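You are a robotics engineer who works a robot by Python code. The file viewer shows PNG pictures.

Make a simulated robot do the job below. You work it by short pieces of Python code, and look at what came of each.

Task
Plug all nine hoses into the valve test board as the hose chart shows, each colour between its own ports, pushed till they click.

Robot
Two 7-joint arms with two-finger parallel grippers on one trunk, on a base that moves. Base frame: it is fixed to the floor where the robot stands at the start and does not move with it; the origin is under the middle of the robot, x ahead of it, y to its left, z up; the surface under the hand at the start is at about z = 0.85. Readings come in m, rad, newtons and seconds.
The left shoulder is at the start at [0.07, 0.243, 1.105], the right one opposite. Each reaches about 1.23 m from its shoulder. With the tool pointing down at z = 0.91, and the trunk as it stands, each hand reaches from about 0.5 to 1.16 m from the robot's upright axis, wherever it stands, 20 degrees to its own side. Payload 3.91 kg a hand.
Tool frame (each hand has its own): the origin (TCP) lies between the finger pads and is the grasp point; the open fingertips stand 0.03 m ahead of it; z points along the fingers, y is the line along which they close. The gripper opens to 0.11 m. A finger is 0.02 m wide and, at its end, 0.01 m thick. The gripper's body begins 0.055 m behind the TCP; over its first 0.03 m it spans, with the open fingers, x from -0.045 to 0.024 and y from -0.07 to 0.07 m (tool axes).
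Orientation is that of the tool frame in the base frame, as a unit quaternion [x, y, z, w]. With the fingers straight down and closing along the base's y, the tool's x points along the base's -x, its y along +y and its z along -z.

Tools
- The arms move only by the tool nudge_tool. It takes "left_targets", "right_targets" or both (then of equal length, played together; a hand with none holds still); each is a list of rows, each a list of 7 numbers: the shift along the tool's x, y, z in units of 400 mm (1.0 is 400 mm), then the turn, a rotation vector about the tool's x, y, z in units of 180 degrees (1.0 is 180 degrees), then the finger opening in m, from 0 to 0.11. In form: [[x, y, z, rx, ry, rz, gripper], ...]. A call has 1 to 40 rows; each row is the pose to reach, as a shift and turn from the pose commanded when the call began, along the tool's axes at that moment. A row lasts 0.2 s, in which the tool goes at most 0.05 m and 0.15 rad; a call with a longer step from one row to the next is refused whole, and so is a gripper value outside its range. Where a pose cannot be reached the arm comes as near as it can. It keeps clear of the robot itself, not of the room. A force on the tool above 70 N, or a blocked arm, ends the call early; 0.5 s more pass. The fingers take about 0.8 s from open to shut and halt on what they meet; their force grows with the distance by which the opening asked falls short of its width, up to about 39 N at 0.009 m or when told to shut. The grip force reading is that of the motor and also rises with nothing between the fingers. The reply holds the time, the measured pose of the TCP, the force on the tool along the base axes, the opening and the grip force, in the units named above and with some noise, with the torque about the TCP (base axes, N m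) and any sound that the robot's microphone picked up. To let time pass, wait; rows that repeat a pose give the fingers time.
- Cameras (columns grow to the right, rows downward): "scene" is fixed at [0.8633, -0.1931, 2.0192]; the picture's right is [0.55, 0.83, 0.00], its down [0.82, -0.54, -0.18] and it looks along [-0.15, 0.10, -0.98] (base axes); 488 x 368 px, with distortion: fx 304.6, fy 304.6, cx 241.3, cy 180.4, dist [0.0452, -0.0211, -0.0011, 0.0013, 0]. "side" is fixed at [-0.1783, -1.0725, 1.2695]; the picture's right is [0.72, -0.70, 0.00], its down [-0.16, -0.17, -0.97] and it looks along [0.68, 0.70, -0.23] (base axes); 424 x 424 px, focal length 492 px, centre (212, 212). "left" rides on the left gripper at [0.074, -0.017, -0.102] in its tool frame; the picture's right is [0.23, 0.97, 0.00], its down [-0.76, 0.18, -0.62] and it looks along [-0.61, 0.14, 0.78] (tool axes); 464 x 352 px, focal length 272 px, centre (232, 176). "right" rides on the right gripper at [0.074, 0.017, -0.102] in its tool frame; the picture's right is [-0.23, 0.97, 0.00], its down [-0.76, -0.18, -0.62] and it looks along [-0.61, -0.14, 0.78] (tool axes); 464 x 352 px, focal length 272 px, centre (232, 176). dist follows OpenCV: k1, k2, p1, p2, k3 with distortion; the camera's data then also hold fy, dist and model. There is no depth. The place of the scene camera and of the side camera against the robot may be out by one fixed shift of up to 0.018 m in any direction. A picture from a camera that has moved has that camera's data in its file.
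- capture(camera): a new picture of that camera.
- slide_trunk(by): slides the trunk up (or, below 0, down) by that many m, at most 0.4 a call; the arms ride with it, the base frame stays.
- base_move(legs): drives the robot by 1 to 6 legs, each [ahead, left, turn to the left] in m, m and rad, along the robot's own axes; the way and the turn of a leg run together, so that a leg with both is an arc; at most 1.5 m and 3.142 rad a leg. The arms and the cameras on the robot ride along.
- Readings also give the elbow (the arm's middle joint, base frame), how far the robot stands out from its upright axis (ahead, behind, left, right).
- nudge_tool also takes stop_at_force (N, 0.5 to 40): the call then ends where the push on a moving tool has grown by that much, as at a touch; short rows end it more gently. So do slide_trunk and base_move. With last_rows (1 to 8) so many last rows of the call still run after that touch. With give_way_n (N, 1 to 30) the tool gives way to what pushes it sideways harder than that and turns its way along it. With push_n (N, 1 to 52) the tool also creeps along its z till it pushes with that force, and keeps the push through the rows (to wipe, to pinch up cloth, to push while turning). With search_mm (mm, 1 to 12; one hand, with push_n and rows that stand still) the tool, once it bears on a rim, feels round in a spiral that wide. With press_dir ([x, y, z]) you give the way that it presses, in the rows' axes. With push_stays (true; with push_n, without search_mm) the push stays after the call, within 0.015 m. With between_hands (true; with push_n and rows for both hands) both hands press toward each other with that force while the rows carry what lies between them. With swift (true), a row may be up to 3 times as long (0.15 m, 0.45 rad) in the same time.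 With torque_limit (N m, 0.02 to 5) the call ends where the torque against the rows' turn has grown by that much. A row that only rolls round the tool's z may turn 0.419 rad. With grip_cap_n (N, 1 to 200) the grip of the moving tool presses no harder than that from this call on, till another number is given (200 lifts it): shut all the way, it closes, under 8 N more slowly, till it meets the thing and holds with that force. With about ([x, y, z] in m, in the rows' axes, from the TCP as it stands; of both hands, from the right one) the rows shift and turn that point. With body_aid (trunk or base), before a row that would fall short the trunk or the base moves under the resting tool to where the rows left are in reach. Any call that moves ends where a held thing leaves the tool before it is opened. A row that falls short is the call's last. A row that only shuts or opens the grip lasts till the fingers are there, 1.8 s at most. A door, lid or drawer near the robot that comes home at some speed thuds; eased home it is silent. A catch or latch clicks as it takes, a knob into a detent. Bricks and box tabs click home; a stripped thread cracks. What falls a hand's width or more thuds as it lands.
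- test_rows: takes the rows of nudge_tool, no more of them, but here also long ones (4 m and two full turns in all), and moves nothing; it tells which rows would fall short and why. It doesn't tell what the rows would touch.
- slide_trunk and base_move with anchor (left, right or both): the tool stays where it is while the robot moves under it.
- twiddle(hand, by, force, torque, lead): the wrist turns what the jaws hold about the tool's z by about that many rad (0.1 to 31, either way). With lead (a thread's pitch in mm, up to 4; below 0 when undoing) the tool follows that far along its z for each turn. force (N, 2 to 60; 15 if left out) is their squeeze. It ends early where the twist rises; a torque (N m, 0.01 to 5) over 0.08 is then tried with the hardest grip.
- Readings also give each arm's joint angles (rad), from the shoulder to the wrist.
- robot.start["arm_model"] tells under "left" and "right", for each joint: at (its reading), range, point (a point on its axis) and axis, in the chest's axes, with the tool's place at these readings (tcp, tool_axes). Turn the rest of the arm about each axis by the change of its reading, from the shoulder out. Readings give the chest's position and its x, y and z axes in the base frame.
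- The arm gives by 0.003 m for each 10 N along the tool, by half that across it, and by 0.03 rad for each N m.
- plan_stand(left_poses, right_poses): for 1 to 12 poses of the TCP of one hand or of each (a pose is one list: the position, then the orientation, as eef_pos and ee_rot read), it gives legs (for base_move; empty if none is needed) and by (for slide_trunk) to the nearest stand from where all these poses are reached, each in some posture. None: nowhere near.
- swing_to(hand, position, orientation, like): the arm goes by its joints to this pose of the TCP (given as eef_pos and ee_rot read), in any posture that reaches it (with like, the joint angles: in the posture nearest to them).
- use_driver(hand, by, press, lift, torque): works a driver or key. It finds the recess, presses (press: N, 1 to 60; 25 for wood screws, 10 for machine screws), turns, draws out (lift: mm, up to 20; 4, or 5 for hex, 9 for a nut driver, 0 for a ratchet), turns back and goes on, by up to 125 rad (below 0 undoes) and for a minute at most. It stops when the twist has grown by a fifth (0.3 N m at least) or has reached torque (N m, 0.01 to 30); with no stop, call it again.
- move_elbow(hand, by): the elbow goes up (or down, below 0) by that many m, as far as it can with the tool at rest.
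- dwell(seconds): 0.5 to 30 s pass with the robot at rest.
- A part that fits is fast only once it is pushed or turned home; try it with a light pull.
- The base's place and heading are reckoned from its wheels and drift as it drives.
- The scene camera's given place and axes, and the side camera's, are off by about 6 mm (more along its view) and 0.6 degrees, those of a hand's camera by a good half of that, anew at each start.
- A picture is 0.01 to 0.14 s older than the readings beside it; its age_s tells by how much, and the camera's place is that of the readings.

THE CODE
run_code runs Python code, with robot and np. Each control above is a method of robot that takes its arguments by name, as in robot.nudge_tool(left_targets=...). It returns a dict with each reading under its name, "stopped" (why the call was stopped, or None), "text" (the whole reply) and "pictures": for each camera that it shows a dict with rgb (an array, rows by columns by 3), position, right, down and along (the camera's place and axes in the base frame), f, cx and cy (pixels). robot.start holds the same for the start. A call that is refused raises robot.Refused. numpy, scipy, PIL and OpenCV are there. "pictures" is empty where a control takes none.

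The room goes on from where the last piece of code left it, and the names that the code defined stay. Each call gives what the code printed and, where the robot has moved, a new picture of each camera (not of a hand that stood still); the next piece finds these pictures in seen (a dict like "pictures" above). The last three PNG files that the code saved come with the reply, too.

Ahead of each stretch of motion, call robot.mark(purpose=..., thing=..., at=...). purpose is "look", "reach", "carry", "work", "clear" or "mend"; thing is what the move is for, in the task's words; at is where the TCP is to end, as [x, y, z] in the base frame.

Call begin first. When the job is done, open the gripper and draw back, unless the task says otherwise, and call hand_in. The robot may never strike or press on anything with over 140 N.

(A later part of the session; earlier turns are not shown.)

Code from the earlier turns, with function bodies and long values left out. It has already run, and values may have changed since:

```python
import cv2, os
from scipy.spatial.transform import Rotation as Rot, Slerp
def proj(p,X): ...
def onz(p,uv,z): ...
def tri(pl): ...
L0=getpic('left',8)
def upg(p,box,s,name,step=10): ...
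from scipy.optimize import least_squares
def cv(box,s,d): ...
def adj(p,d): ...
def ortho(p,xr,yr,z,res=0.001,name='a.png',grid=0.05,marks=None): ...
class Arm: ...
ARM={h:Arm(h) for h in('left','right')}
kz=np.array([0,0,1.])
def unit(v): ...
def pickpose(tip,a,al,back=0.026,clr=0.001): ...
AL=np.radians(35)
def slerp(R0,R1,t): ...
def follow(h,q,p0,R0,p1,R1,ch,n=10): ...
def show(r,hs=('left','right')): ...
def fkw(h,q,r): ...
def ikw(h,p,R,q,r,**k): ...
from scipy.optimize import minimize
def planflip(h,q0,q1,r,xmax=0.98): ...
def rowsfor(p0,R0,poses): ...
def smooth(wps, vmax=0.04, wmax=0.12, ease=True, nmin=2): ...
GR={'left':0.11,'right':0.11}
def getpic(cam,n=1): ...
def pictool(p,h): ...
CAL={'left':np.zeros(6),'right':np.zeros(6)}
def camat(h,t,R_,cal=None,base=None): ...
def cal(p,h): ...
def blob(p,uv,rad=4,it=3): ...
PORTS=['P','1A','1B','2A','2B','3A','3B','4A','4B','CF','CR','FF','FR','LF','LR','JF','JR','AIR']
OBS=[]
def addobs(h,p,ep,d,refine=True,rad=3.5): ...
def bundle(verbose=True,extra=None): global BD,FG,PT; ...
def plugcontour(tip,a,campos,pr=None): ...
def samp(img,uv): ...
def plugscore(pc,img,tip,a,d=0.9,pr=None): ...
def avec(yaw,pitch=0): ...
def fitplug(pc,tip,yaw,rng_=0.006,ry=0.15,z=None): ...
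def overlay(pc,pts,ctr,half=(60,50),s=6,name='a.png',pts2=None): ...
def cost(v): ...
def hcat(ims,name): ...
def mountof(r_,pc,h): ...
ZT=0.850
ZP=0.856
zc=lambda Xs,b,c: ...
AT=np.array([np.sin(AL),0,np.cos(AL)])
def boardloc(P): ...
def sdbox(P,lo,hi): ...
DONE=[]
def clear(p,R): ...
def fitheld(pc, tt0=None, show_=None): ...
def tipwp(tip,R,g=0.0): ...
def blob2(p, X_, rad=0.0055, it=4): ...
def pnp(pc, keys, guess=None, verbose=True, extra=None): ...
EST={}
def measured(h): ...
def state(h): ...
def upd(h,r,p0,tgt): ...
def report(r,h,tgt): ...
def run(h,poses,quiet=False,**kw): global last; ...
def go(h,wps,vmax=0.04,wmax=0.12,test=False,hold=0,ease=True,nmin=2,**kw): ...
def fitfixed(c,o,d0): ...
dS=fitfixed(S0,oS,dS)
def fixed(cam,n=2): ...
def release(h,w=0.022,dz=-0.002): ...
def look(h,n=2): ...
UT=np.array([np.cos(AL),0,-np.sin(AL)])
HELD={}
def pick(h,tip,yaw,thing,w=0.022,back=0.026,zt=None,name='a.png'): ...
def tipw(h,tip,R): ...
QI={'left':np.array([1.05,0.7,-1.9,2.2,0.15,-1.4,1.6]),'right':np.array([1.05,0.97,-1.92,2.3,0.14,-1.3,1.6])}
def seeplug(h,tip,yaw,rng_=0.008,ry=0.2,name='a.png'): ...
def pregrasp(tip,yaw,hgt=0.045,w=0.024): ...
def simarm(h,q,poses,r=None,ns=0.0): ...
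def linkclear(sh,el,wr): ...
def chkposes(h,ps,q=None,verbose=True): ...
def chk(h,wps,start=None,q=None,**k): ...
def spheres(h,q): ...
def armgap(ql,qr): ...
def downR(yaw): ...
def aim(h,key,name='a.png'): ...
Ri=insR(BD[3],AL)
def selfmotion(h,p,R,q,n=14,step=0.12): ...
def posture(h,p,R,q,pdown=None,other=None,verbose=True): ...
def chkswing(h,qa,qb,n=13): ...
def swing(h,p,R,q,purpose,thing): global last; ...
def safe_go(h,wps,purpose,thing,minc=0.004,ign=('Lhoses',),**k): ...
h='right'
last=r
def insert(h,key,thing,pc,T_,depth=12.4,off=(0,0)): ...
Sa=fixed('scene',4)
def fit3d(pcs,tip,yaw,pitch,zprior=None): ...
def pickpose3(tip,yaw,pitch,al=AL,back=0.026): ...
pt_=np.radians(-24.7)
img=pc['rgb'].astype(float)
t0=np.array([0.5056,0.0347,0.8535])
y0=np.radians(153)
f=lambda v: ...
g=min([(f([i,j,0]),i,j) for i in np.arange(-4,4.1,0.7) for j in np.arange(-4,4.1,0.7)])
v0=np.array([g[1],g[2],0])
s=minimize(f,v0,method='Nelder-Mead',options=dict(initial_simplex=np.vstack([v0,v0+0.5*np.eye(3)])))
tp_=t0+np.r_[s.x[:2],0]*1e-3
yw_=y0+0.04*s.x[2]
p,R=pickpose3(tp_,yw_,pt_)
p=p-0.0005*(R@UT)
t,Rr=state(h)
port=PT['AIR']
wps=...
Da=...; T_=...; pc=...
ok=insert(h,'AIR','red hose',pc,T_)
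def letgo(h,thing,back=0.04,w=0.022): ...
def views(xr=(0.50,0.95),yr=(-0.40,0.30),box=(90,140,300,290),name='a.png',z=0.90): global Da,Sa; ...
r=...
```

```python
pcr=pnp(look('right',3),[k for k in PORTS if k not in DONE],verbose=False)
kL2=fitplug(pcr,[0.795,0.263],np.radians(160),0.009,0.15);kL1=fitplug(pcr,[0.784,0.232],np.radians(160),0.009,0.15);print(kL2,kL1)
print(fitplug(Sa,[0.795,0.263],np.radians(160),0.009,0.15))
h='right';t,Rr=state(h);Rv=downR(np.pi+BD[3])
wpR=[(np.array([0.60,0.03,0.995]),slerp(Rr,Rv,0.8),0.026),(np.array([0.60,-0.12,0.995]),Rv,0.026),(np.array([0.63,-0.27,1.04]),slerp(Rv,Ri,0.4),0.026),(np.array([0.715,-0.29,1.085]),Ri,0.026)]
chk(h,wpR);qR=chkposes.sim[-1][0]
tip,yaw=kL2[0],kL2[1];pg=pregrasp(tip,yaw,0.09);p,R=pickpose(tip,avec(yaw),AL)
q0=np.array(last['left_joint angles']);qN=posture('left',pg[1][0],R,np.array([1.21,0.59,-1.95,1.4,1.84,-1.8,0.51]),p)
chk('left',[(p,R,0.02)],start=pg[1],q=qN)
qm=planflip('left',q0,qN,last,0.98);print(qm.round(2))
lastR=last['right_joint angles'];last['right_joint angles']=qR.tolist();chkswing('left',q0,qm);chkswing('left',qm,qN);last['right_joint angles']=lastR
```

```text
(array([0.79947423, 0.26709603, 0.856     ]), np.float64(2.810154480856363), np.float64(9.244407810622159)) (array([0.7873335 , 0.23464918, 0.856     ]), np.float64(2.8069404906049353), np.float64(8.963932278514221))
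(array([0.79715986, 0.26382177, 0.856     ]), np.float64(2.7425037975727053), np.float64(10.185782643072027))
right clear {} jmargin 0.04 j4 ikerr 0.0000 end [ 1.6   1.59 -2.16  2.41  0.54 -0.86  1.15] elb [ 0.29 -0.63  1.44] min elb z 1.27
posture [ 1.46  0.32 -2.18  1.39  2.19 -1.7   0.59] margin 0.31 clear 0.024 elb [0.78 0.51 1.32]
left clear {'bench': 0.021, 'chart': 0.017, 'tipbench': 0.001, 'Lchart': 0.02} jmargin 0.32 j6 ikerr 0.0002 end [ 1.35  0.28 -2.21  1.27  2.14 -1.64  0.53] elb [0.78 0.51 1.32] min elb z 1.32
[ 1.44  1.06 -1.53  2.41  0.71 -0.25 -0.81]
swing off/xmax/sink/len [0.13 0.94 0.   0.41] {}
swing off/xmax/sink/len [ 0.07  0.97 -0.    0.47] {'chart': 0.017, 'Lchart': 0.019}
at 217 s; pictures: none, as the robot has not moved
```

```python
r=safe_go('right',wpR,'reach','black hose')
yawg=yaw+np.radians(7);gp=tip-0.026*avec(yaw);tipg=gp+0.026*avec(yawg)
pg=pregrasp(tipg,yawg,0.09);p,R=pickpose(tipg,avec(yawg),AL)
qN=posture('left',pg[1][0],R,qN,p);o1=chkswing('left',q0,qm);o2=chkswing('left',qm,qN)
if r and min(o1.values())>0.02 and min(o2.values())>0.02:
    pm,Rm,_=fkw('left',qm,last)
    r=swing('left',pm,Rm,qm,'reach','black hose')
    qa=np.array(r['left_joint angles']);o2=chkswing('left',qa,qN)
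    if np.abs(qa-qm).max()<0.6 and min(o2.values())>0.015:
        r=swing('left',pg[1][0],R,qN,'reach','black hose')
        L3=getpic('left',3);upg(L3,(90,0,400,230),4.5,'a.png',20)
```

```text
right clear {} jmargin 0.04 j4 ikerr 0.0000 end [ 1.6   1.59 -2.16  2.41  0.54 -0.86  1.15] elb [ 0.29 -0.63  1.44] min elb z 1.27
test 16 every row is in reach
t=221.0 right F=[-0.4 -0.6 -0.6] w=0.0265 gf=0 err=[-0.8  0.2 -3.7] mm 0.5 deg q=[ 1.45  1.58 -2.01  2.41  0.53 -0.86  1.17] elb=[ 0.29 -0.64  1.44] 
posture [ 1.45  0.36 -2.16  1.38  2.24 -1.66  0.65] margin 0.34 clear 0.044 elb [0.77 0.53 1.31]
swing off/xmax/sink/len [0.13 0.94 0.   0.41] {}
swing off/xmax/sink/len [ 0.07  0.96 -0.    0.47] {'chart': 0.038}
t=225.2 left F=[-0.4  0.  -0.3] w=0.1097 gf=0 err=[ 1.1 -2.1 -1.6] mm 0.1 deg q=[ 1.43  1.06 -1.52  2.42  0.69 -0.25 -0.8 ] elb=[0.56 0.84 1.41] 
swing off/xmax/sink/len [ 0.07  0.96 -0.    0.47] {'chart': 0.038}
t=229.1 left F=[-0.7 -0.1 -0.2] w=0.1097 gf=0 err=[-0.8 -0.2 -0.7] mm 0.2 deg q=[ 1.42  0.39 -2.09  1.41  2.19 -1.69  0.69] elb=[0.77 0.57 1.36]
at 229 s; pictures: scene, right, left, side, a.png
```

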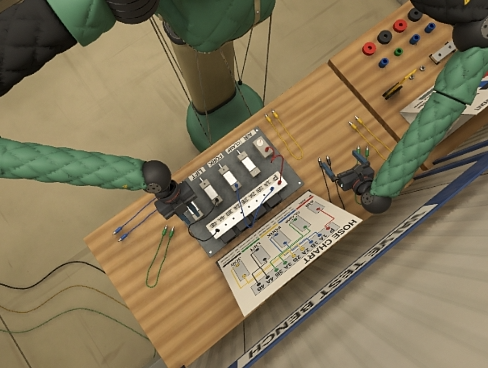

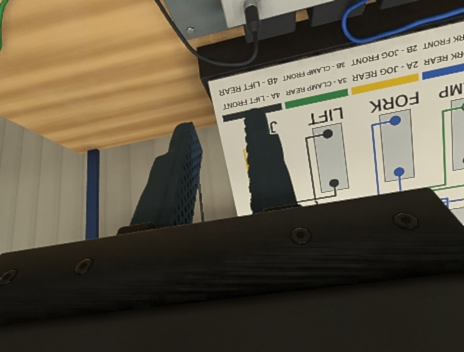

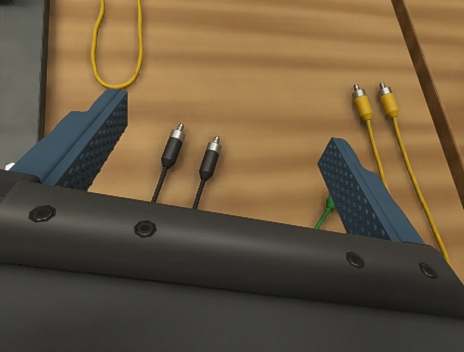

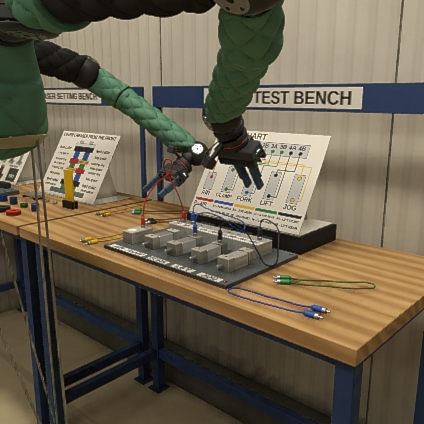

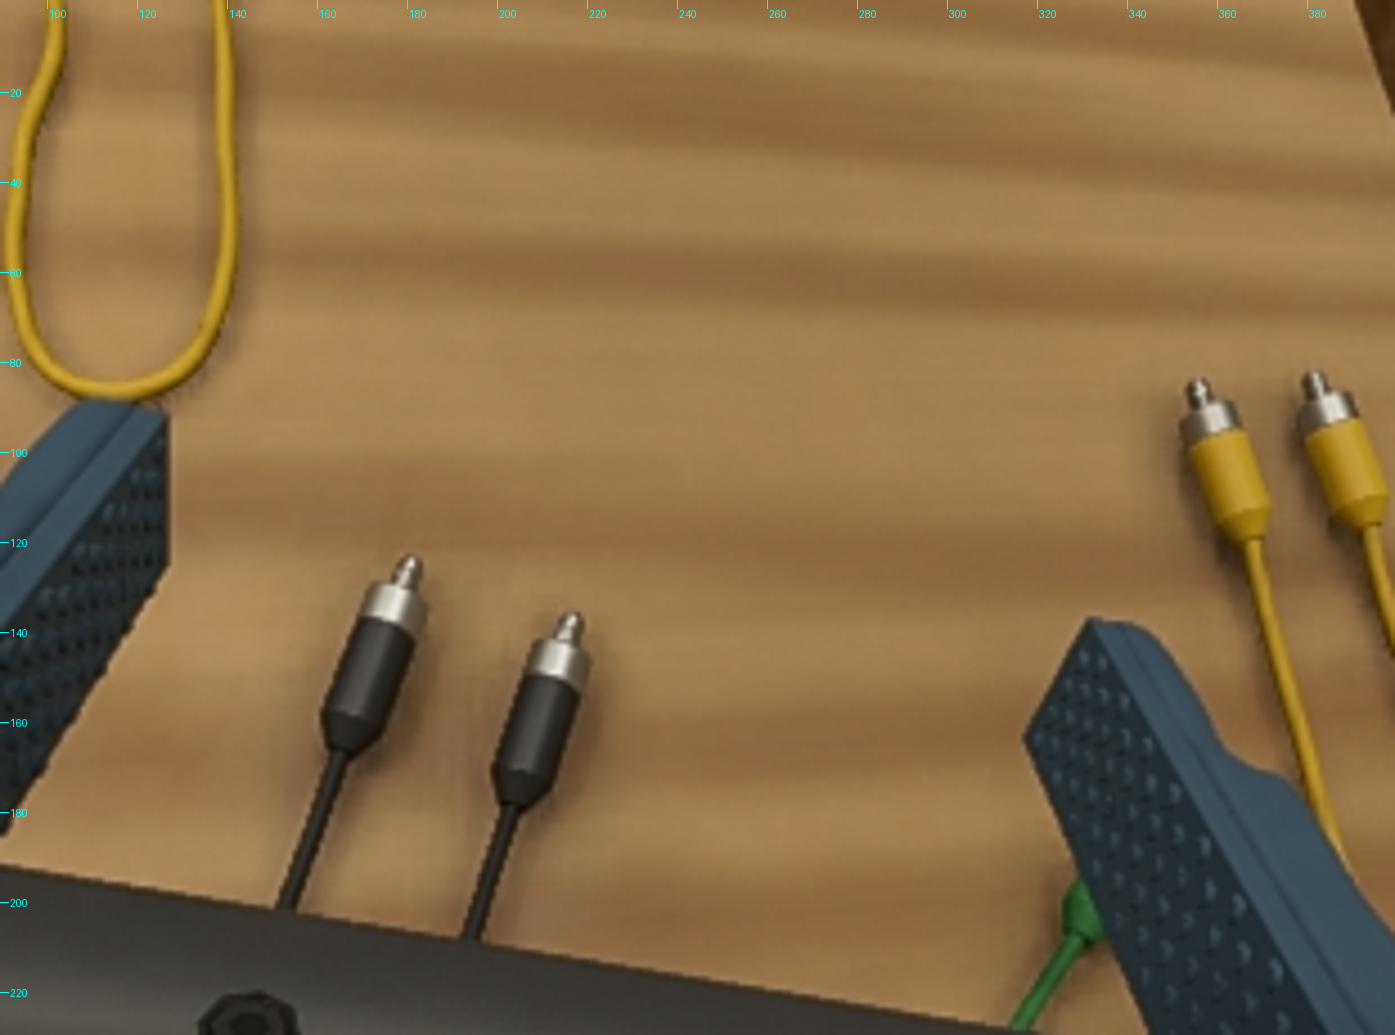

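```python
h='left';pc=look(h);tip,yaw,sc=fitplug(pc,tip,yaw,0.006,0.1);print(tip,np.degrees(yaw),sc)
yawg=np.radians(166);tipg=tip-0.026*avec(yaw)+0.026*avec(yawg);p,R=pickpose(tipg,avec(yawg),AL,clr=0)
r=safe_go(h,[(p+0.03*kz,R,0.024)],'reach','black hose',vmax=0.018,hold=2)
L4=getpic('left',3);print(r['left_gripper_width']);upg(L4,(160,80,320,210),7,'a.png',20)
```

```text
[0.79374795 0.26551322 0.856     ] 158.23819200945695 9.38816921081957
left clear {} jmargin 0.33 j6 ikerr 0.0001 end [ 1.36  0.36 -2.12  1.36  2.14 -1.65  0.64] elb [0.77 0.55 1.33] min elb z 1.33
test 3 every row is in reach
t=230.6 left F=[0.2 0.7 0.3] w=0.0237 gf=0 err=[0.5 0.2 0.8] mm 0.3 deg q=[ 1.35  0.36 -2.12  1.36  2.14 -1.66  0.64] elb=[0.76 0.55 1.32] 
0.0237
at 231 s; pictures: scene, left, side, a.png
```

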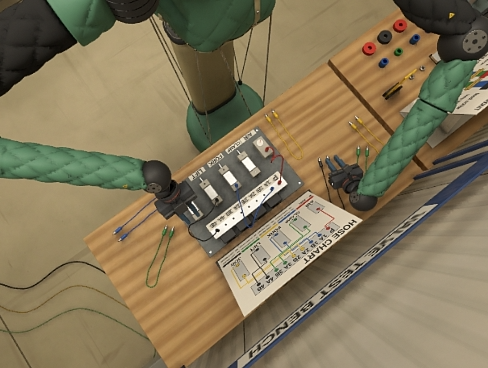

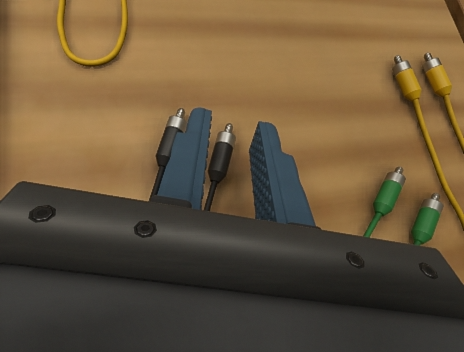

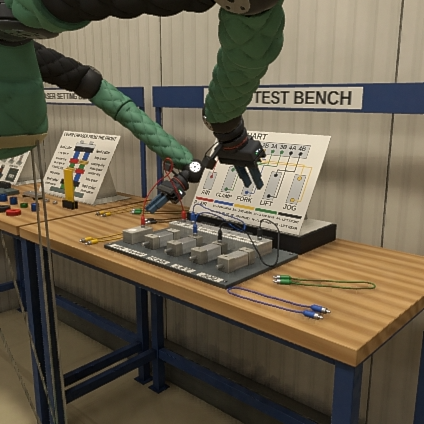

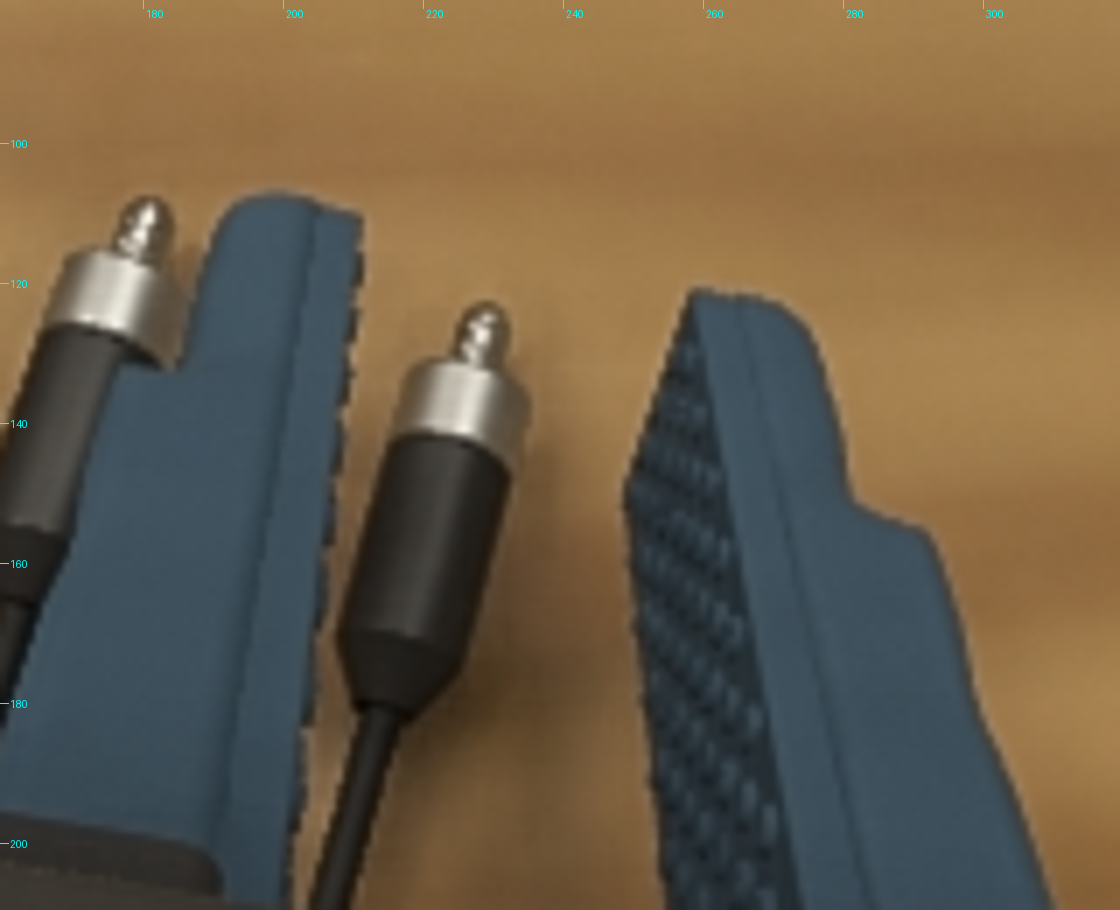

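```python
FL=[(0.1097,k,uv) for k,uv in cv((90,0),4.5,{(1,-1):(169,412),(-1,-1):(170,565),(1,1):(1092,617),(-1,1):(1023,738)}).items()]
FL+=[(0.0237,k,uv) for k,uv in cv((160,80),7,{(1,-1):(362,214),(1,1):(694,288),(-1,1):(625,485)}).items()]
LV=[(L0,0.003,{**OBS[5][3],**cv((0,0),3.5,dict(kL1=(829,272),kL2=(886,311),yF1=(1246,259),yF2=(1316,267)))}),
 (L3,0.001,cv((90,0),4.5,dict(kL1=(410,567),kL2=(571,624),yF1=(1198,390),yF2=(1314,383)))),
 (L4,0.001,cv((160,80),7,dict(kL1=(149,220),kL2=(486,324))))]
def calleft():
    nm=['kL1','kL2','yF1','yF2'];X0=np.array([onz(cal(L3,'left'),LV[1][2][k],ZP)[:2] for k in nm]);tp=[pictool(v[0],'left') for v in LV];n=len(LV)
    def f(v):
        c=v[:6];Xs={k:np.r_[v[6+2*i:8+2*i],ZP] for i,k in enumerate(nm)};Xs.update(PT);dv=v[14:].reshape(n,6);r=[c[:3]/0.003,c[3:]/0.007]
        for (p_,sg,d),(t,R_),e in zip(LV,tp,dv):
            r+=[e[:3]/[sg,sg,0.001],e[3:]/0.0025];q=camat('left',t+e[:3],Rot.from_rotvec(e[3:]).as_matrix()@R_,c)
            r+=[(proj(q,Xs[k])-uv)/(0.2 if k in PT else 0.5) for k,uv in d.items()]
        q=camat('left',np.zeros(3),np.eye(3),c)
        r+=[(proj(q,np.array([sx*FG[0],sy*(w/2+FG[1]),FG[2]]))-uv)/0.35 for w,(sx,sy),uv in FL]
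        return np.concatenate(r)
    s=least_squares(f,np.r_[CAL['left'],X0.ravel(),np.zeros(6*n)],x_scale=0.001,loss='soft_l1');CAL['left']=s.x[:6].copy()
    print('calL',(s.x[:6]*1e3).round(1),'sd',(np.sqrt(np.diag(np.linalg.inv(s.jac.T@s.jac)))[:6]*1e3).round(1),'maxres',np.abs(s.fun).max().round(1),'fing',s.fun[-14:].round(1),(s.x[14:].reshape(n,6)*1e3).round(1))
calleft()
tip,yaw=seeplug(h,tip,yaw,0.004,0.1,None)
tipg=tip-0.026*avec(yaw)+0.026*avec(yawg)
ok=pick(h,tipg,yawg,'black hose',w=0.023);print(ok)
```

```text
calL [-2.5  0.1 -1.4 -1.2  1.1 -6.3] sd [0.7 0.6 0.5 3.3 4.8 2.4] maxres 1.8 fing [ 0.1  1.1 -0.6 -1.2 -0.9  0.   1.8 -0.5  1.   0.  -0.7 -0.6  0.   1.7] [[-0.1 -0.4 -0.5  0.   0.4 -0.9]
 [ 0.7 -0.1  0.3  0.9 -0.   0.1]
 [ 0.3  0.2 -0.1  0.  -0.1 -0.2]]
plug [0.7925 0.2645 0.856 ] 160.5 8.8
t=233.7 left F=[0.6 0.8 1.8] w=0.0231 gf=0 err=[-0.7  2.   4.3] mm 0.2 deg q=[ 1.32  0.34 -2.13  1.31  2.12 -1.64  0.62] elb=[0.77 0.54 1.31] ["stopped in row 13 (left hand): the force on the tool changed by as much as was asked; the commanded pose now lies on the row's line, as far along as the tool got"]
  touch at -0.4 mm
t=235.2 left F=[ 1.  -0.7  0.5] w=0.0116 gf=39 err=[0.2 0.4 0.1] mm 0.3 deg q=[ 1.32  0.34 -2.13  1.31  2.12 -1.64  0.62] elb=[0.77 0.54 1.31] 
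  held [ 9.4 -0.2 46.6] s=43.6 [0.574 0.001 0.819] 8.5
True
at 235 s; pictures: scene, left, side, a.png
```

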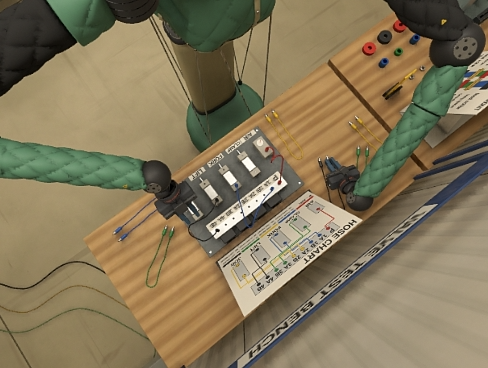

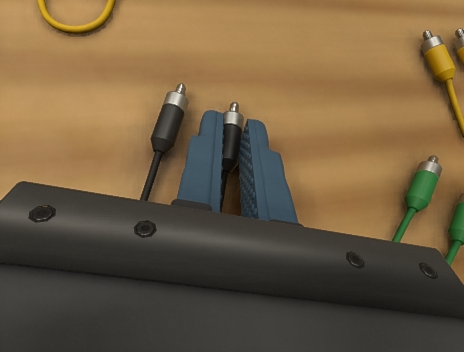

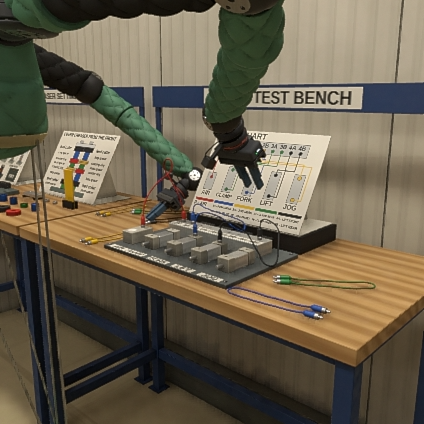

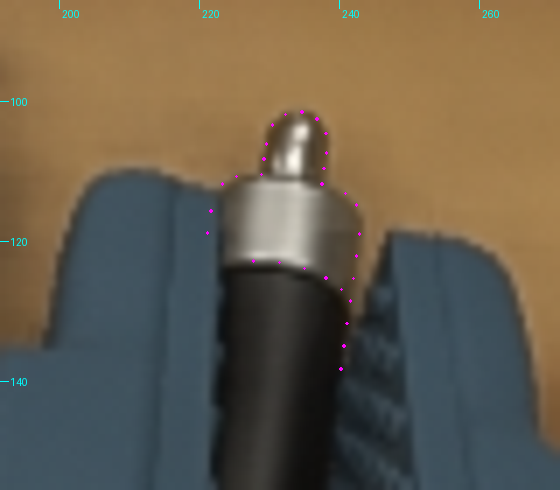

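```python
t,Rr=state(h);Rh=downR(np.radians(160))
wps=[(t+[0.01,0.005,0.07],Rr,0),(np.array([0.885,0.26,1.06]),slerp(Rr,Rh,0.7),0),(np.array([0.875,0.245,1.22]),Rh,0),(np.array([0.80,0.19,1.45]),Rh,0)]
r=safe_go(h,wps,'carry','black hose',minc=-0.002,vmax=0.03,wmax=0.1)
Da=fixed('side',1);upg(Da,(100,0,300,240),3.5,'a.png',20)
```

```text
left clear {'bench': 0.02, 'tipbench': 0.0} jmargin 0.33 j6 ikerr 0.0000 end [ 2.1   0.62 -1.78  2.07  2.   -1.47  1.03] elb [0.67 0.67 1.68] min elb z 1.32
test 19 every row is in reach
t=240.6 left F=[ 0.1 -0.6 -0.7] w=0.0116 gf=40 err=[ 0.7 -0.5  1. ] mm 0.4 deg q=[ 2.09  0.63 -1.76  2.08  1.99 -1.48  1.03] elb=[0.67 0.68 1.68]
at 241 s; pictures: scene, left, side, a.png
```

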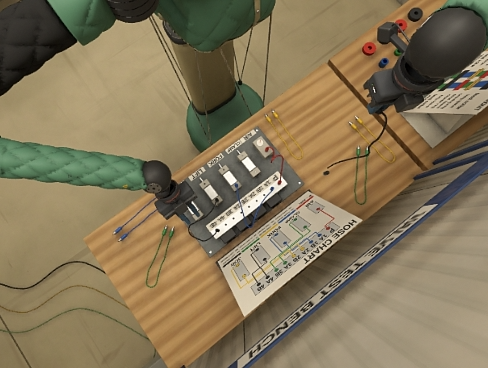

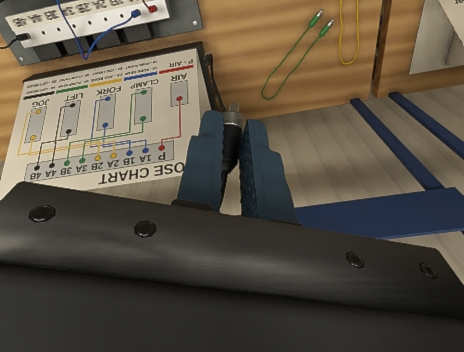

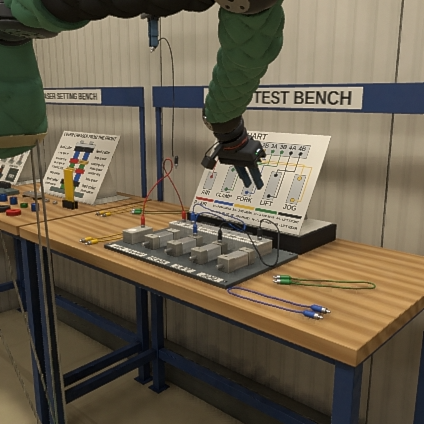

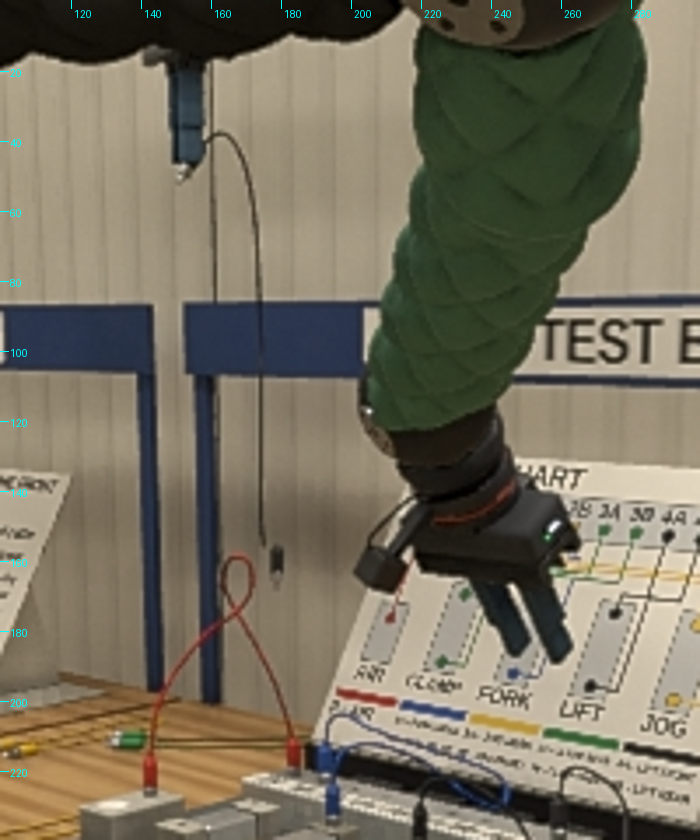

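```python
Da=fixed('side',1);Sa=fixed('scene',1);pc=look('left',1)
hcat([upg(Da,(155,135,200,180),9,None,10),upg(Sa,(305,150,350,195),9,None,10),upg(pc,(185,40,240,100),7,None,10)],'a.png')
```

```text
at 244 s; pictures: a.png
```

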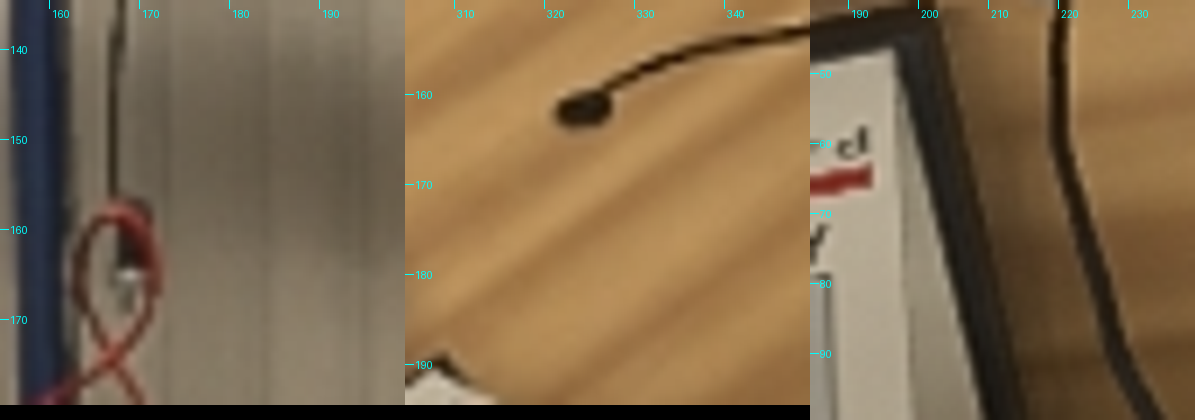

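```python
import time
print(tri([(Da,(168.5,168.5)),(Sa,(322,162.5))]))
def darkblob(p,box,thr=45):
    g=p['rgb'][box[1]:box[3],box[0]:box[2]].astype(float).max(2);g=cv2.GaussianBlur(g,(0,0),1.5);j,i=np.unravel_index(g.argmin(),g.shape)
    return blob(p,(box[0]+i+0.5,box[1]+j+0.5),4)
tr=[]
for k in range(30):
    r_=robot.capture(camera='scene');p_=adj(r_['pictures']['scene'],dS);uv=darkblob(p_,(312,150,342,185));tr.append(np.r_[r_['taken'] if np.isscalar(r_['taken']) else 0,onz(p_,uv,1.095)[:2]]);time.sleep(0.05)
print(r_['taken'],r_['text']);print(np.round(tr,3))
```

```text
(array([0.82034764, 0.15903782, 1.04536411]), [array([-1.8 , -0.48]), array([-0.28,  1.8 ])])
Traceback (most recent call last):
  File "code86", line 9, in <module>
    r_=robot.capture(camera='scene');p_=adj(r_['pictures']['scene'],dS);uv=darkblob(p_,(312,150,342,185));tr.append(np.r_[r_['taken'] if np.isscalar(r_['taken']) else 0,onz(p_,uv,1.095)[:2]]);time.sleep(0.05)
                                                                                                                    ~~~~~^^^^^^^^^^^^^^^^^^^^^^^^^^^^^^^^^^^^^^^^^^^^^^^^^^^^^^^^^^^^^^^^^^^^^
ValueError: unknown special directive
at 247 s; pictures: none, as the robot has not moved
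```

```python
tr=[];t0=time.time()
for k in range(24):
    r_=robot.capture(camera='scene');p_=adj(r_['pictures']['scene'],dS);uv=darkblob(p_,(312,150,342,185));tr.append(np.r_[time.time()-t0,onz(p_,uv,1.07)[:2]])
print(r_['taken'],r_['text']);print(np.round(tr,3).tolist())
```

```text
taken
[[3.198, 0.811, 0.169], [3.686, 0.811, 0.172], [4.16, 0.814, 0.175], [4.96, 0.817, 0.175], [5.472, 0.824, 0.177], [5.926, 0.829, 0.178], [6.399, 0.838, 0.178], [6.839, 0.844, 0.178], [7.281, 0.854, 0.177], [7.735, 0.86, 0.178], [8.169, 0.866, 0.176], [8.621, 0.874, 0.173], [9.154, 0.879, 0.171], [9.642, 0.887, 0.168], [10.092, 0.89, 0.166], [10.543, 0.894, 0.163], [10.993, 0.895, 0.161], [11.431, 0.895, 0.159], [11.873, 0.894, 0.155], [12.323, 0.892, 0.155], [12.79, 0.887, 0.152], [13.246, 0.883, 0.15], [13.692, 0.874, 0.149], [14.131, 0.869, 0.148]]
at 252 s; pictures: none, as the robot has not moved
```

```python
def resample(s0,wps,n,vmax,wmax):
    ps=[s0]+smooth([s0]+list(wps),vmax/8,wmax/8,ease=False);w=np.ones(n)
    if n>=5: w[:2]=[0.4,0.8];w[-2:]=[0.7,0.3]
    x=np.cumsum(w)/w.sum()*(len(ps)-1);out=[]
    for u in x:
        i=min(int(u),len(ps)-2);f=u-i;out.append((ps[i][0]+f*(ps[i+1][0]-ps[i][0]),slerp(ps[i][1],ps[i+1][1],f),ps[i][2]+f*(ps[i+1][2]-ps[i][2])))
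    return out
def plan2(wl,wr,vmax=0.035,wmax=0.11):
    S={h:(*state(h),GR[h]) for h in('left','right')};W={'left':wl,'right':wr}
    n=max(len(smooth([S[h]]+list(W[h]),vmax,wmax)) for h in W)+1;PS={h:resample(S[h],W[h],n,vmax,wmax) for h in W};o={};sims={}
    for h in W:
        d=chkposes(h,[S[h]]+PS[h]);sims[h]=chkposes.sim
        for a,b in d.items(): o[a]=min(o.get(a,9),b)
    o['gap']=min(armgap(a[0],b[0]) for a,b in zip(sims['left'],sims['right']));print('rows',n,'gap %.3f'%o['gap']);return PS,o
def run2(PS,purpose,thing,at,minc=None,**kw):
    global last
    S={h:state(h) for h in PS};rows={h+'_targets':rowsfor(*S[h],PS[h]) for h in PS};assert len(PS['left'])<=40
    tx=robot.test_rows(**rows)['text']
    if 'every row is in reach' not in tx: print('NOT MOVED',tx);return None
    robot.mark(purpose=purpose,thing=thing,at=np.round(at,3).tolist());r=robot.nudge_tool(**rows,**kw);last=r
    for h in PS: GR[h]=PS[h][-1][2];upd(h,r,S[h][0],PS[h][-1]);report(r,h,PS[h][-1])
    return r
spot=np.array([0.84,-0.41,ZT]);hold=np.array([0.787,-0.382,1.255]);Rh2=downR(np.radians(160))
TSTD=-0.0175*UT+0.0465*AT
grab=spot-Ri@TSTD
wl=[(np.array([0.77,0.12,1.54]),Rh2,0),(np.array([0.76,-0.05,1.56]),Rh2,0),(np.array([0.78,-0.30,1.49]),Rh2,0),(hold+[0,0,0.13],Rh2,0),(hold+[0,0,0.04],Rh2,0)]
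wr=[(np.array([0.72,-0.40,1.05]),Ri,0.03),(grab+[-0.075,0,0.035],Ri,0.03)]
PS,o=plan2(wl,wr)
```

```text
left clear {} jmargin 0.00 j2 ikerr 0.0512 end [ 1.81 -0.4  -1.76  1.15  1.88 -1.38  1.25] elb [0.74 0.14 1.56] min elb z 1.48
right clear {} jmargin 0.11 j4 ikerr 0.0002 end [ 1.34  1.5  -2.14  2.04  0.33 -0.51  1.27] elb [ 0.32 -0.63  1.42] min elb z 1.42
rows 25 gap 0.185
at 252 s; pictures: none, as the robot has not moved
```

```python
import copy
for by in(0.0,-0.06,-0.12):
    r_=copy.copy(last);r_['chest position']=[last['chest position'][0],by,last['chest position'][2]];s='%.2f'%by
    q,e=ikw('left',hold,Rh2,[1.81,-0.2,-1.76,1.3,1.88,-1.38,1.25],r_,ns=0.1);s+=' hold %.2f/%.3f'%(ARM['left'].margin(q),e)
    ch=np.array([0.215,by,1.448])
    for hh,k,tp,a in(('right','bR',(0.62,-0.586),(0.14,-1)),('right','gR',(0.70,-0.382),(-0.59,0.81)),('left','yF',(0.728,0.43),(-1,-0.1)),('left','gL',(0.842,0.40),(-0.77,0.64)),('left','yN',(0.513,0.19),(-1,0))):
        A=ARM[hh];pi=np.array([0.68,0.1 if hh=='left' else -0.3,0.98]);q,e=A.ik(pi-ch,Ri,QI[hh],ns=0.15);p,R=pickpose(tp,a,AL);q1,m,e=follow(hh,q,pi,Ri,p,R,ch,10)
        s+=' %s %.2f%s'%(k,A.margin(q1),'!' if e>2e-3 else '')
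    for hh,k in(('left','LF'),('right','JF'),('right','FF'),('left','CF'),('left','2B'),('right','3B')):
        q,e=ikw(hh,PT[k]+0.03*kz-Ri@TSTD-0.03*Ri[:,2],Ri,QI[hh],r_,mg=0);s+=' %s:%.2f%s'%(k,2.513-q[3],'!' if e>1e-3 else '')
    print(s)
```

```text
0.00 hold 0.23/0.000 bR 0.17 gR 0.61 yF 0.22 gL 0.14 yN 0.43 LF:0.41 JF:-0.00! FF:-0.00! CF:0.13 2B:0.47 3B:0.21
-0.06 hold 0.34/0.000 bR 0.07 gR 0.66 yF 0.19 gL 0.14 yN 0.40 LF:0.31 JF:-0.00! FF:0.04 CF:0.06 2B:0.39 3B:0.24
-0.12 hold 0.45/0.000 bR 0.03 gR 0.69 yF 0.17 gL 0.14 yN 0.37 LF:0.22 JF:-0.00! FF:0.10 CF:0.00 2B:0.32 3B:0.27
at 252 s; pictures: none, as the robot has not moved
```

```python
for dx,dz in((-0.03,0),(-0.045,0),(-0.03,0.035)):
    by=0.0;r_=copy.copy(last);r_['chest position']=[last['chest position'][0]+dx,by,last['chest position'][2]+dz];s='%.3f %.3f'%(dx,dz)
    q,e=ikw('left',hold,Rh2,[1.81,-0.2,-1.76,1.3,1.88,-1.38,1.25],r_,ns=0.1);s+=' hold %.2f/%.3f'%(ARM['left'].margin(q),e)
    ch=np.array([0.215+dx,by,1.448+dz])
    for hh,k,tp,a in(('right','bR',(0.62,-0.586),(0.14,-1)),('left','yF',(0.728,0.43),(-1,-0.1)),('left','gL',(0.842,0.40),(-0.77,0.64))):
        A=ARM[hh];pi=np.array([0.68,0.1 if hh=='left' else -0.3,0.98]);q,e=A.ik(pi-ch,Ri,QI[hh],ns=0.15);p,R=pickpose(tp,a,AL);q1,m,e=follow(hh,q,pi,Ri,p,R,ch,10)
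        s+=' %s %.2f%s'%(k,A.margin(q1),'!' if e>2e-3 else '')
    for hh,k in(('right','JF'),('right','FF'),('left','CF')):
        q,e=ikw(hh,PT[k]+0.03*kz-Ri@TSTD-0.03*Ri[:,2],Ri,QI[hh],r_,mg=0);s+=' %s:%.2f%s'%(k,2.513-q[3],'!' if e>1e-3 else '')
    print(s)
```

```text
-0.030 0.000 hold 0.23/0.000 bR 0.18 yF 0.20 gL 0.14 JF:0.01 FF:0.03 CF:0.16
-0.045 0.000 hold 0.23/0.000 bR 0.19 yF 0.20 gL 0.13 JF:0.03 FF:0.05 CF:0.18
-0.030 0.035 hold 0.23/0.000 bR 0.21 yF 0.22 gL 0.15 JF:0.06 FF:0.08 CF:0.21
at 252 s; pictures: none, as the robot has not moved
```

```python
r=safe_go('left',[(np.array([0.80,0.17,1.565]),Rh2,0)],'carry','black hose',vmax=0.025)
robot.mark(purpose='carry',thing='black hose',at=[0.755,0.02,1.565])
r=robot.base_move(legs=[[-0.045,-0.15,0]]);last=r;EST.clear();show(r);print(r['robot x, y, heading'])
wl=[(np.array([0.765,-0.10,1.55]),Rh2,0),(np.array([0.78,-0.30,1.49]),Rh2,0),(hold+[0,0,0.13],Rh2,0),(hold+[0,0,0.04],Rh2,0)]
wr=[(grab+[-0.08,-0.005,0.04],Ri,0.03)]
PS,o=plan2(wl,wr)
```

```text
left clear {} jmargin 0.41 j6 ikerr 0.0000 end [ 2.19  0.58 -1.68  1.95  2.13 -1.6   1.01] elb [0.65 0.65 1.73] min elb z 1.69
test 4 every row is in reach
t=257.1 left F=[-1.  -0.6 -0.3] w=0.0116 gf=39 err=[-2.9  0.1  0.8] mm 0.4 deg q=[ 2.19  0.58 -1.68  1.96  2.13 -1.59  1.01] elb=[0.65 0.66 1.73] 
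t=258.9 stopped=None
 left p=[0.7543 0.026  1.5635] F=[0.1 0.3 0.4] w=0.0116 gf=38.9 q=[ 2.19  0.59 -1.68  1.96  2.13 -1.6   1.  ] elb=[0.6  0.51 1.72]
 right p=[ 0.6715 -0.4376  1.0834] F=[-0.6  0.1 -0.4] w=0.0265 gf=0.1 q=[ 1.44  1.58 -2.01  2.41  0.52 -0.87  1.18] elb=[ 0.24 -0.79  1.44]
[0.1495, -0.0011, -0.003]
left clear {} jmargin 0.21 j2 ikerr 0.0002 end [ 1.9  -0.19 -1.86  1.43  1.96 -1.29  1.17] elb [0.72 0.1  1.62] min elb z 1.62
right clear {} jmargin 0.11 j4 ikerr 0.0001 end [ 1.28  1.28 -2.06  2.13  0.27 -0.77  1.47] elb [ 0.39 -0.76  1.39] min elb z 1.39
rows 19 gap 0.162
at 259 s; pictures: scene, right, left, side
```

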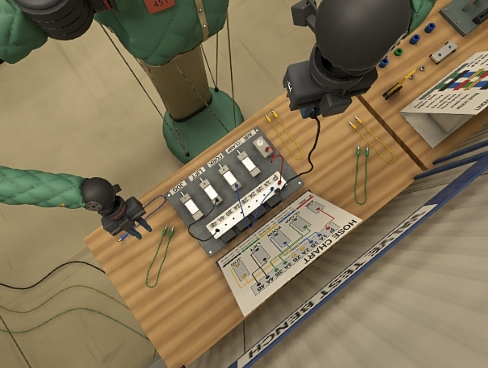

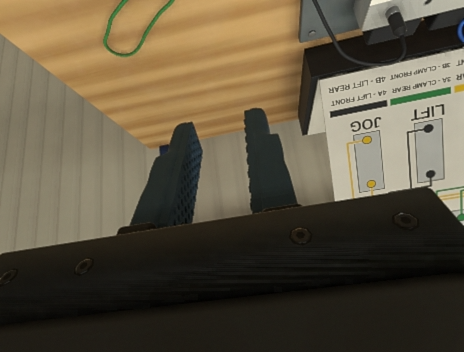

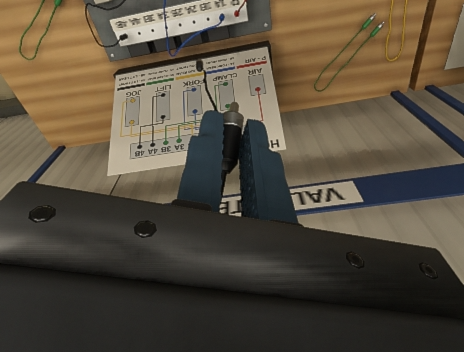

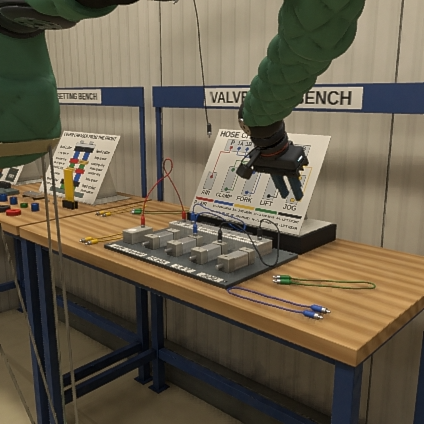

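```python
spot=np.array([0.845,-0.42,ZT]);hold=np.array([0.792,-0.392,1.25]);grab=spot-Ri@TSTD
wl=[(np.array([0.765,-0.12,1.56]),Rh2,0),(np.array([0.785,-0.33,1.50]),Rh2,0),(hold+[0,0,0.14],Rh2,0),(hold+[0,0,0.03],Rh2,0)]
wr=[(grab+[-0.10,-0.005,0.05],Ri,0.03)]
PS,o=plan2(wl,wr,vmax=0.028)
if min(o.values())>0.01:
    r=run2(PS,'carry','black hose',hold)
    r=go('left',[(hold,Rh2,0)],vmax=0.005,ease=False,hold=3)
    Da=fixed('side',1);pc=look('right',1);hcat([upg(Da,(250,180,380,300),5,None,20),upg(pc,(130,20,330,220),3,None,20)],'a.png')
```

```text
left clear {} jmargin 0.19 j2 ikerr 0.0001 end [ 1.89 -0.21 -1.88  1.4   1.96 -1.27  1.16] elb [0.72 0.09 1.61] min elb z 1.61
right clear {} jmargin 0.11 j4 ikerr 0.0001 end [ 1.29  1.32 -2.07  2.16  0.27 -0.77  1.45] elb [ 0.37 -0.76  1.39] min elb z 1.39
rows 24 gap 0.157
t=268.5 left F=[ 0.  -0.6 -0.1] w=0.0116 gf=39 err=[ 0.9 -3.6  0.6] mm 0.3 deg q=[ 1.89 -0.21 -1.87  1.41  1.95 -1.28  1.17] elb=[0.72 0.09 1.61] 
t=268.5 right F=[0.3 0.2 0.3] w=0.0293 gf=0 err=[-1.4 -2.  -0.3] mm 0.3 deg q=[ 1.28  1.33 -2.06  2.17  0.26 -0.78  1.45] elb=[ 0.37 -0.76  1.39] 
t=270.8 left F=[ 0.6  0.2 -0.2] w=0.0116 gf=39 err=[-0.4 -1.   0.3] mm 0.3 deg q=[ 1.86 -0.21 -1.89  1.42  1.92 -1.25  1.18] elb=[0.72 0.09 1.59]
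at 271 s; pictures: scene, right, left, side, a.png
```

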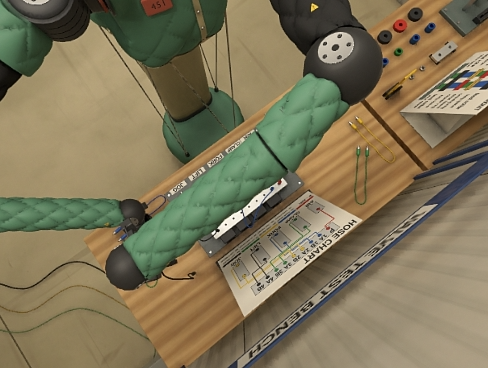

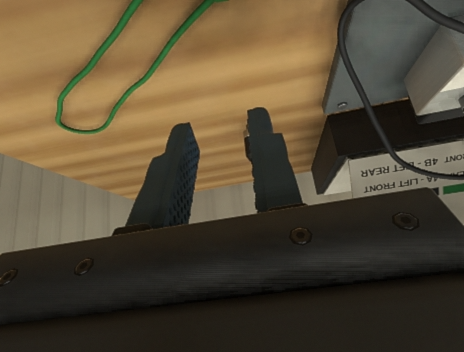

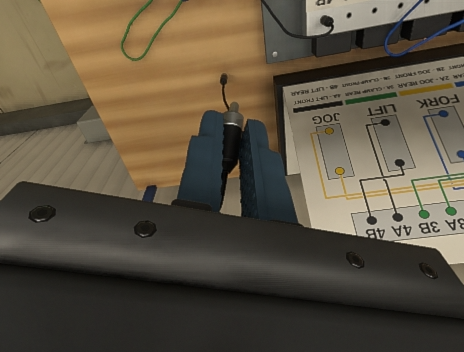

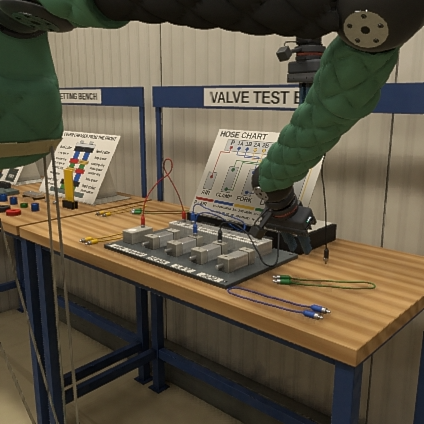

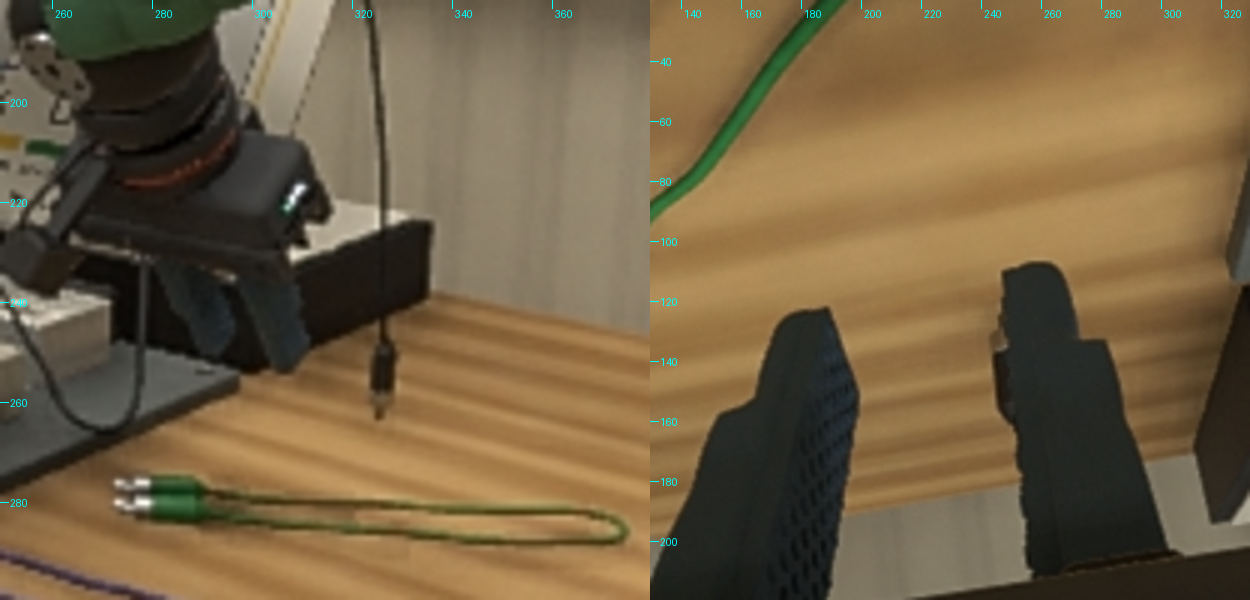

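```python
for k in range(2):
    Da=fixed('side',1);print(blob(Da,(326.2,253),5));time.sleep(0.3)
Sa=fixed('scene',2);pl=look('left',1)
print(onz(Da,(325.6,263.5),ZT));print(tri([(Da,blob(Da,(326.2,253),5)),(Sa,blob(Sa,(191,276),4)),(pl,blob(pl,(223.5,79),4))]))
def avec2(tx,ty): return unit([tx,ty,-1])
def fitup(pcs,tip,wts=None,z=ZT,rng_=0.006,mask=None,t0=(0,0)):
    imgs=[c['rgb'].astype(float) for c in pcs];wts=wts or [1]*len(pcs);n=len(pcs)
    # x,y of the tip, two tilts, and a small picture shift for each further camera
    def mk(v): return np.array([tip[0]+v[0]*1e-3,tip[1]+v[1]*1e-3,z]),avec2(t0[0]+0.03*v[2],t0[1]+0.03*v[3])
    def cams(v): return [pcs[0]]+[dict(c,cx=c['cx']+v[2+2*i],cy=c['cy']+v[3+2*i]) for i,c in enumerate(pcs) if i>0]
    def cost(v):
        t_,a=mk(v);return -sum(w*plugscore(c,im,t_,a) for c,im,w in zip(cams(v),imgs,wts))+0.03*np.sum(v[4:]**2)
    g=np.arange(-rng_*1e3,rng_*1e3+.1,1.2);c0=sorted([(-plugscore(pcs[0],imgs[0],*mk([i,j,0,0]),d=1.3),i,j) for i in g for j in g])[:3];bs=None
    for _,i,j in c0:
        v0=np.r_[i,j,np.zeros(2*n)]
        for rep in range(2):
            s=minimize(cost,v0,method='Nelder-Mead',options=dict(initial_simplex=np.vstack([v0,v0+0.8*np.eye(len(v0))]),xatol=0.03,fatol=1e-3));v0=s.x
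        if bs is None or s.fun<bs.fun: bs=s
    t_,a=mk(bs.x);return t_,a,-bs.fun,cams(bs.x),bs.x
```

```text
[326.88548558 254.09446296]
[326.88624462 254.08413993]
[ 0.88055367 -0.40924255  0.85      ]
(array([ 0.87962088, -0.41795438,  0.87939911]), [array([ 2.08, -0.53]), array([ 0.9 , -0.88]), array([-0.21, -1.53])])
at 271 s; pictures: none, as the robot has not moved
```

```python
h='right';spot=np.array([0.880,-0.413,ZT]);TSTD=-0.0165*UT+0.0465*AT;grab=spot-Ri@TSTD
r=safe_go(h,[(grab+[-0.03,-0.002,0.008],Ri,0.032)],'reach','black hose',vmax=0.025,hold=1)
pc=look(h,2);Da=fixed('side',3)
tp_,a_,sc,cs,v=fitup([pc,Da],spot,[1,0.6]);print(tp_,a_,np.degrees(np.arcsin(a_[:2])),sc,v.round(1))
hcat([overlay(c,plugcontour(tp_,a_,c['position'])[0],proj(c,tp_-0.02*a_),hf,s,None) for c,hf,s in zip(cs,((40,42),(20,18)),(6,14))],'a.png')
```

```text
right clear {'tipbench': 0.024} jmargin 0.39 j4 ikerr 0.0000 end [ 1.29  1.14 -2.04  1.93  0.37 -0.71  1.44] elb [ 0.46 -0.73  1.37] min elb z 1.37
test 4 every row is in reach
t=273.7 right F=[0.  0.4 0.5] w=0.0375 gf=0 err=[ 0.2 -0.6  1. ] mm 0.1 deg q=[ 1.29  1.14 -2.04  1.93  0.35 -0.7   1.45] elb=[ 0.46 -0.73  1.37] 
[ 0.87735149 -0.41159723  0.85      ] [-0.01742457  0.06189114 -0.99793079] [-0.99840494  3.54836883] 14.055012597323547 [-2.6  1.4 -0.6  2.1 -0.3  0.3]
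at 274 s; pictures: scene, right, side, a.png
```

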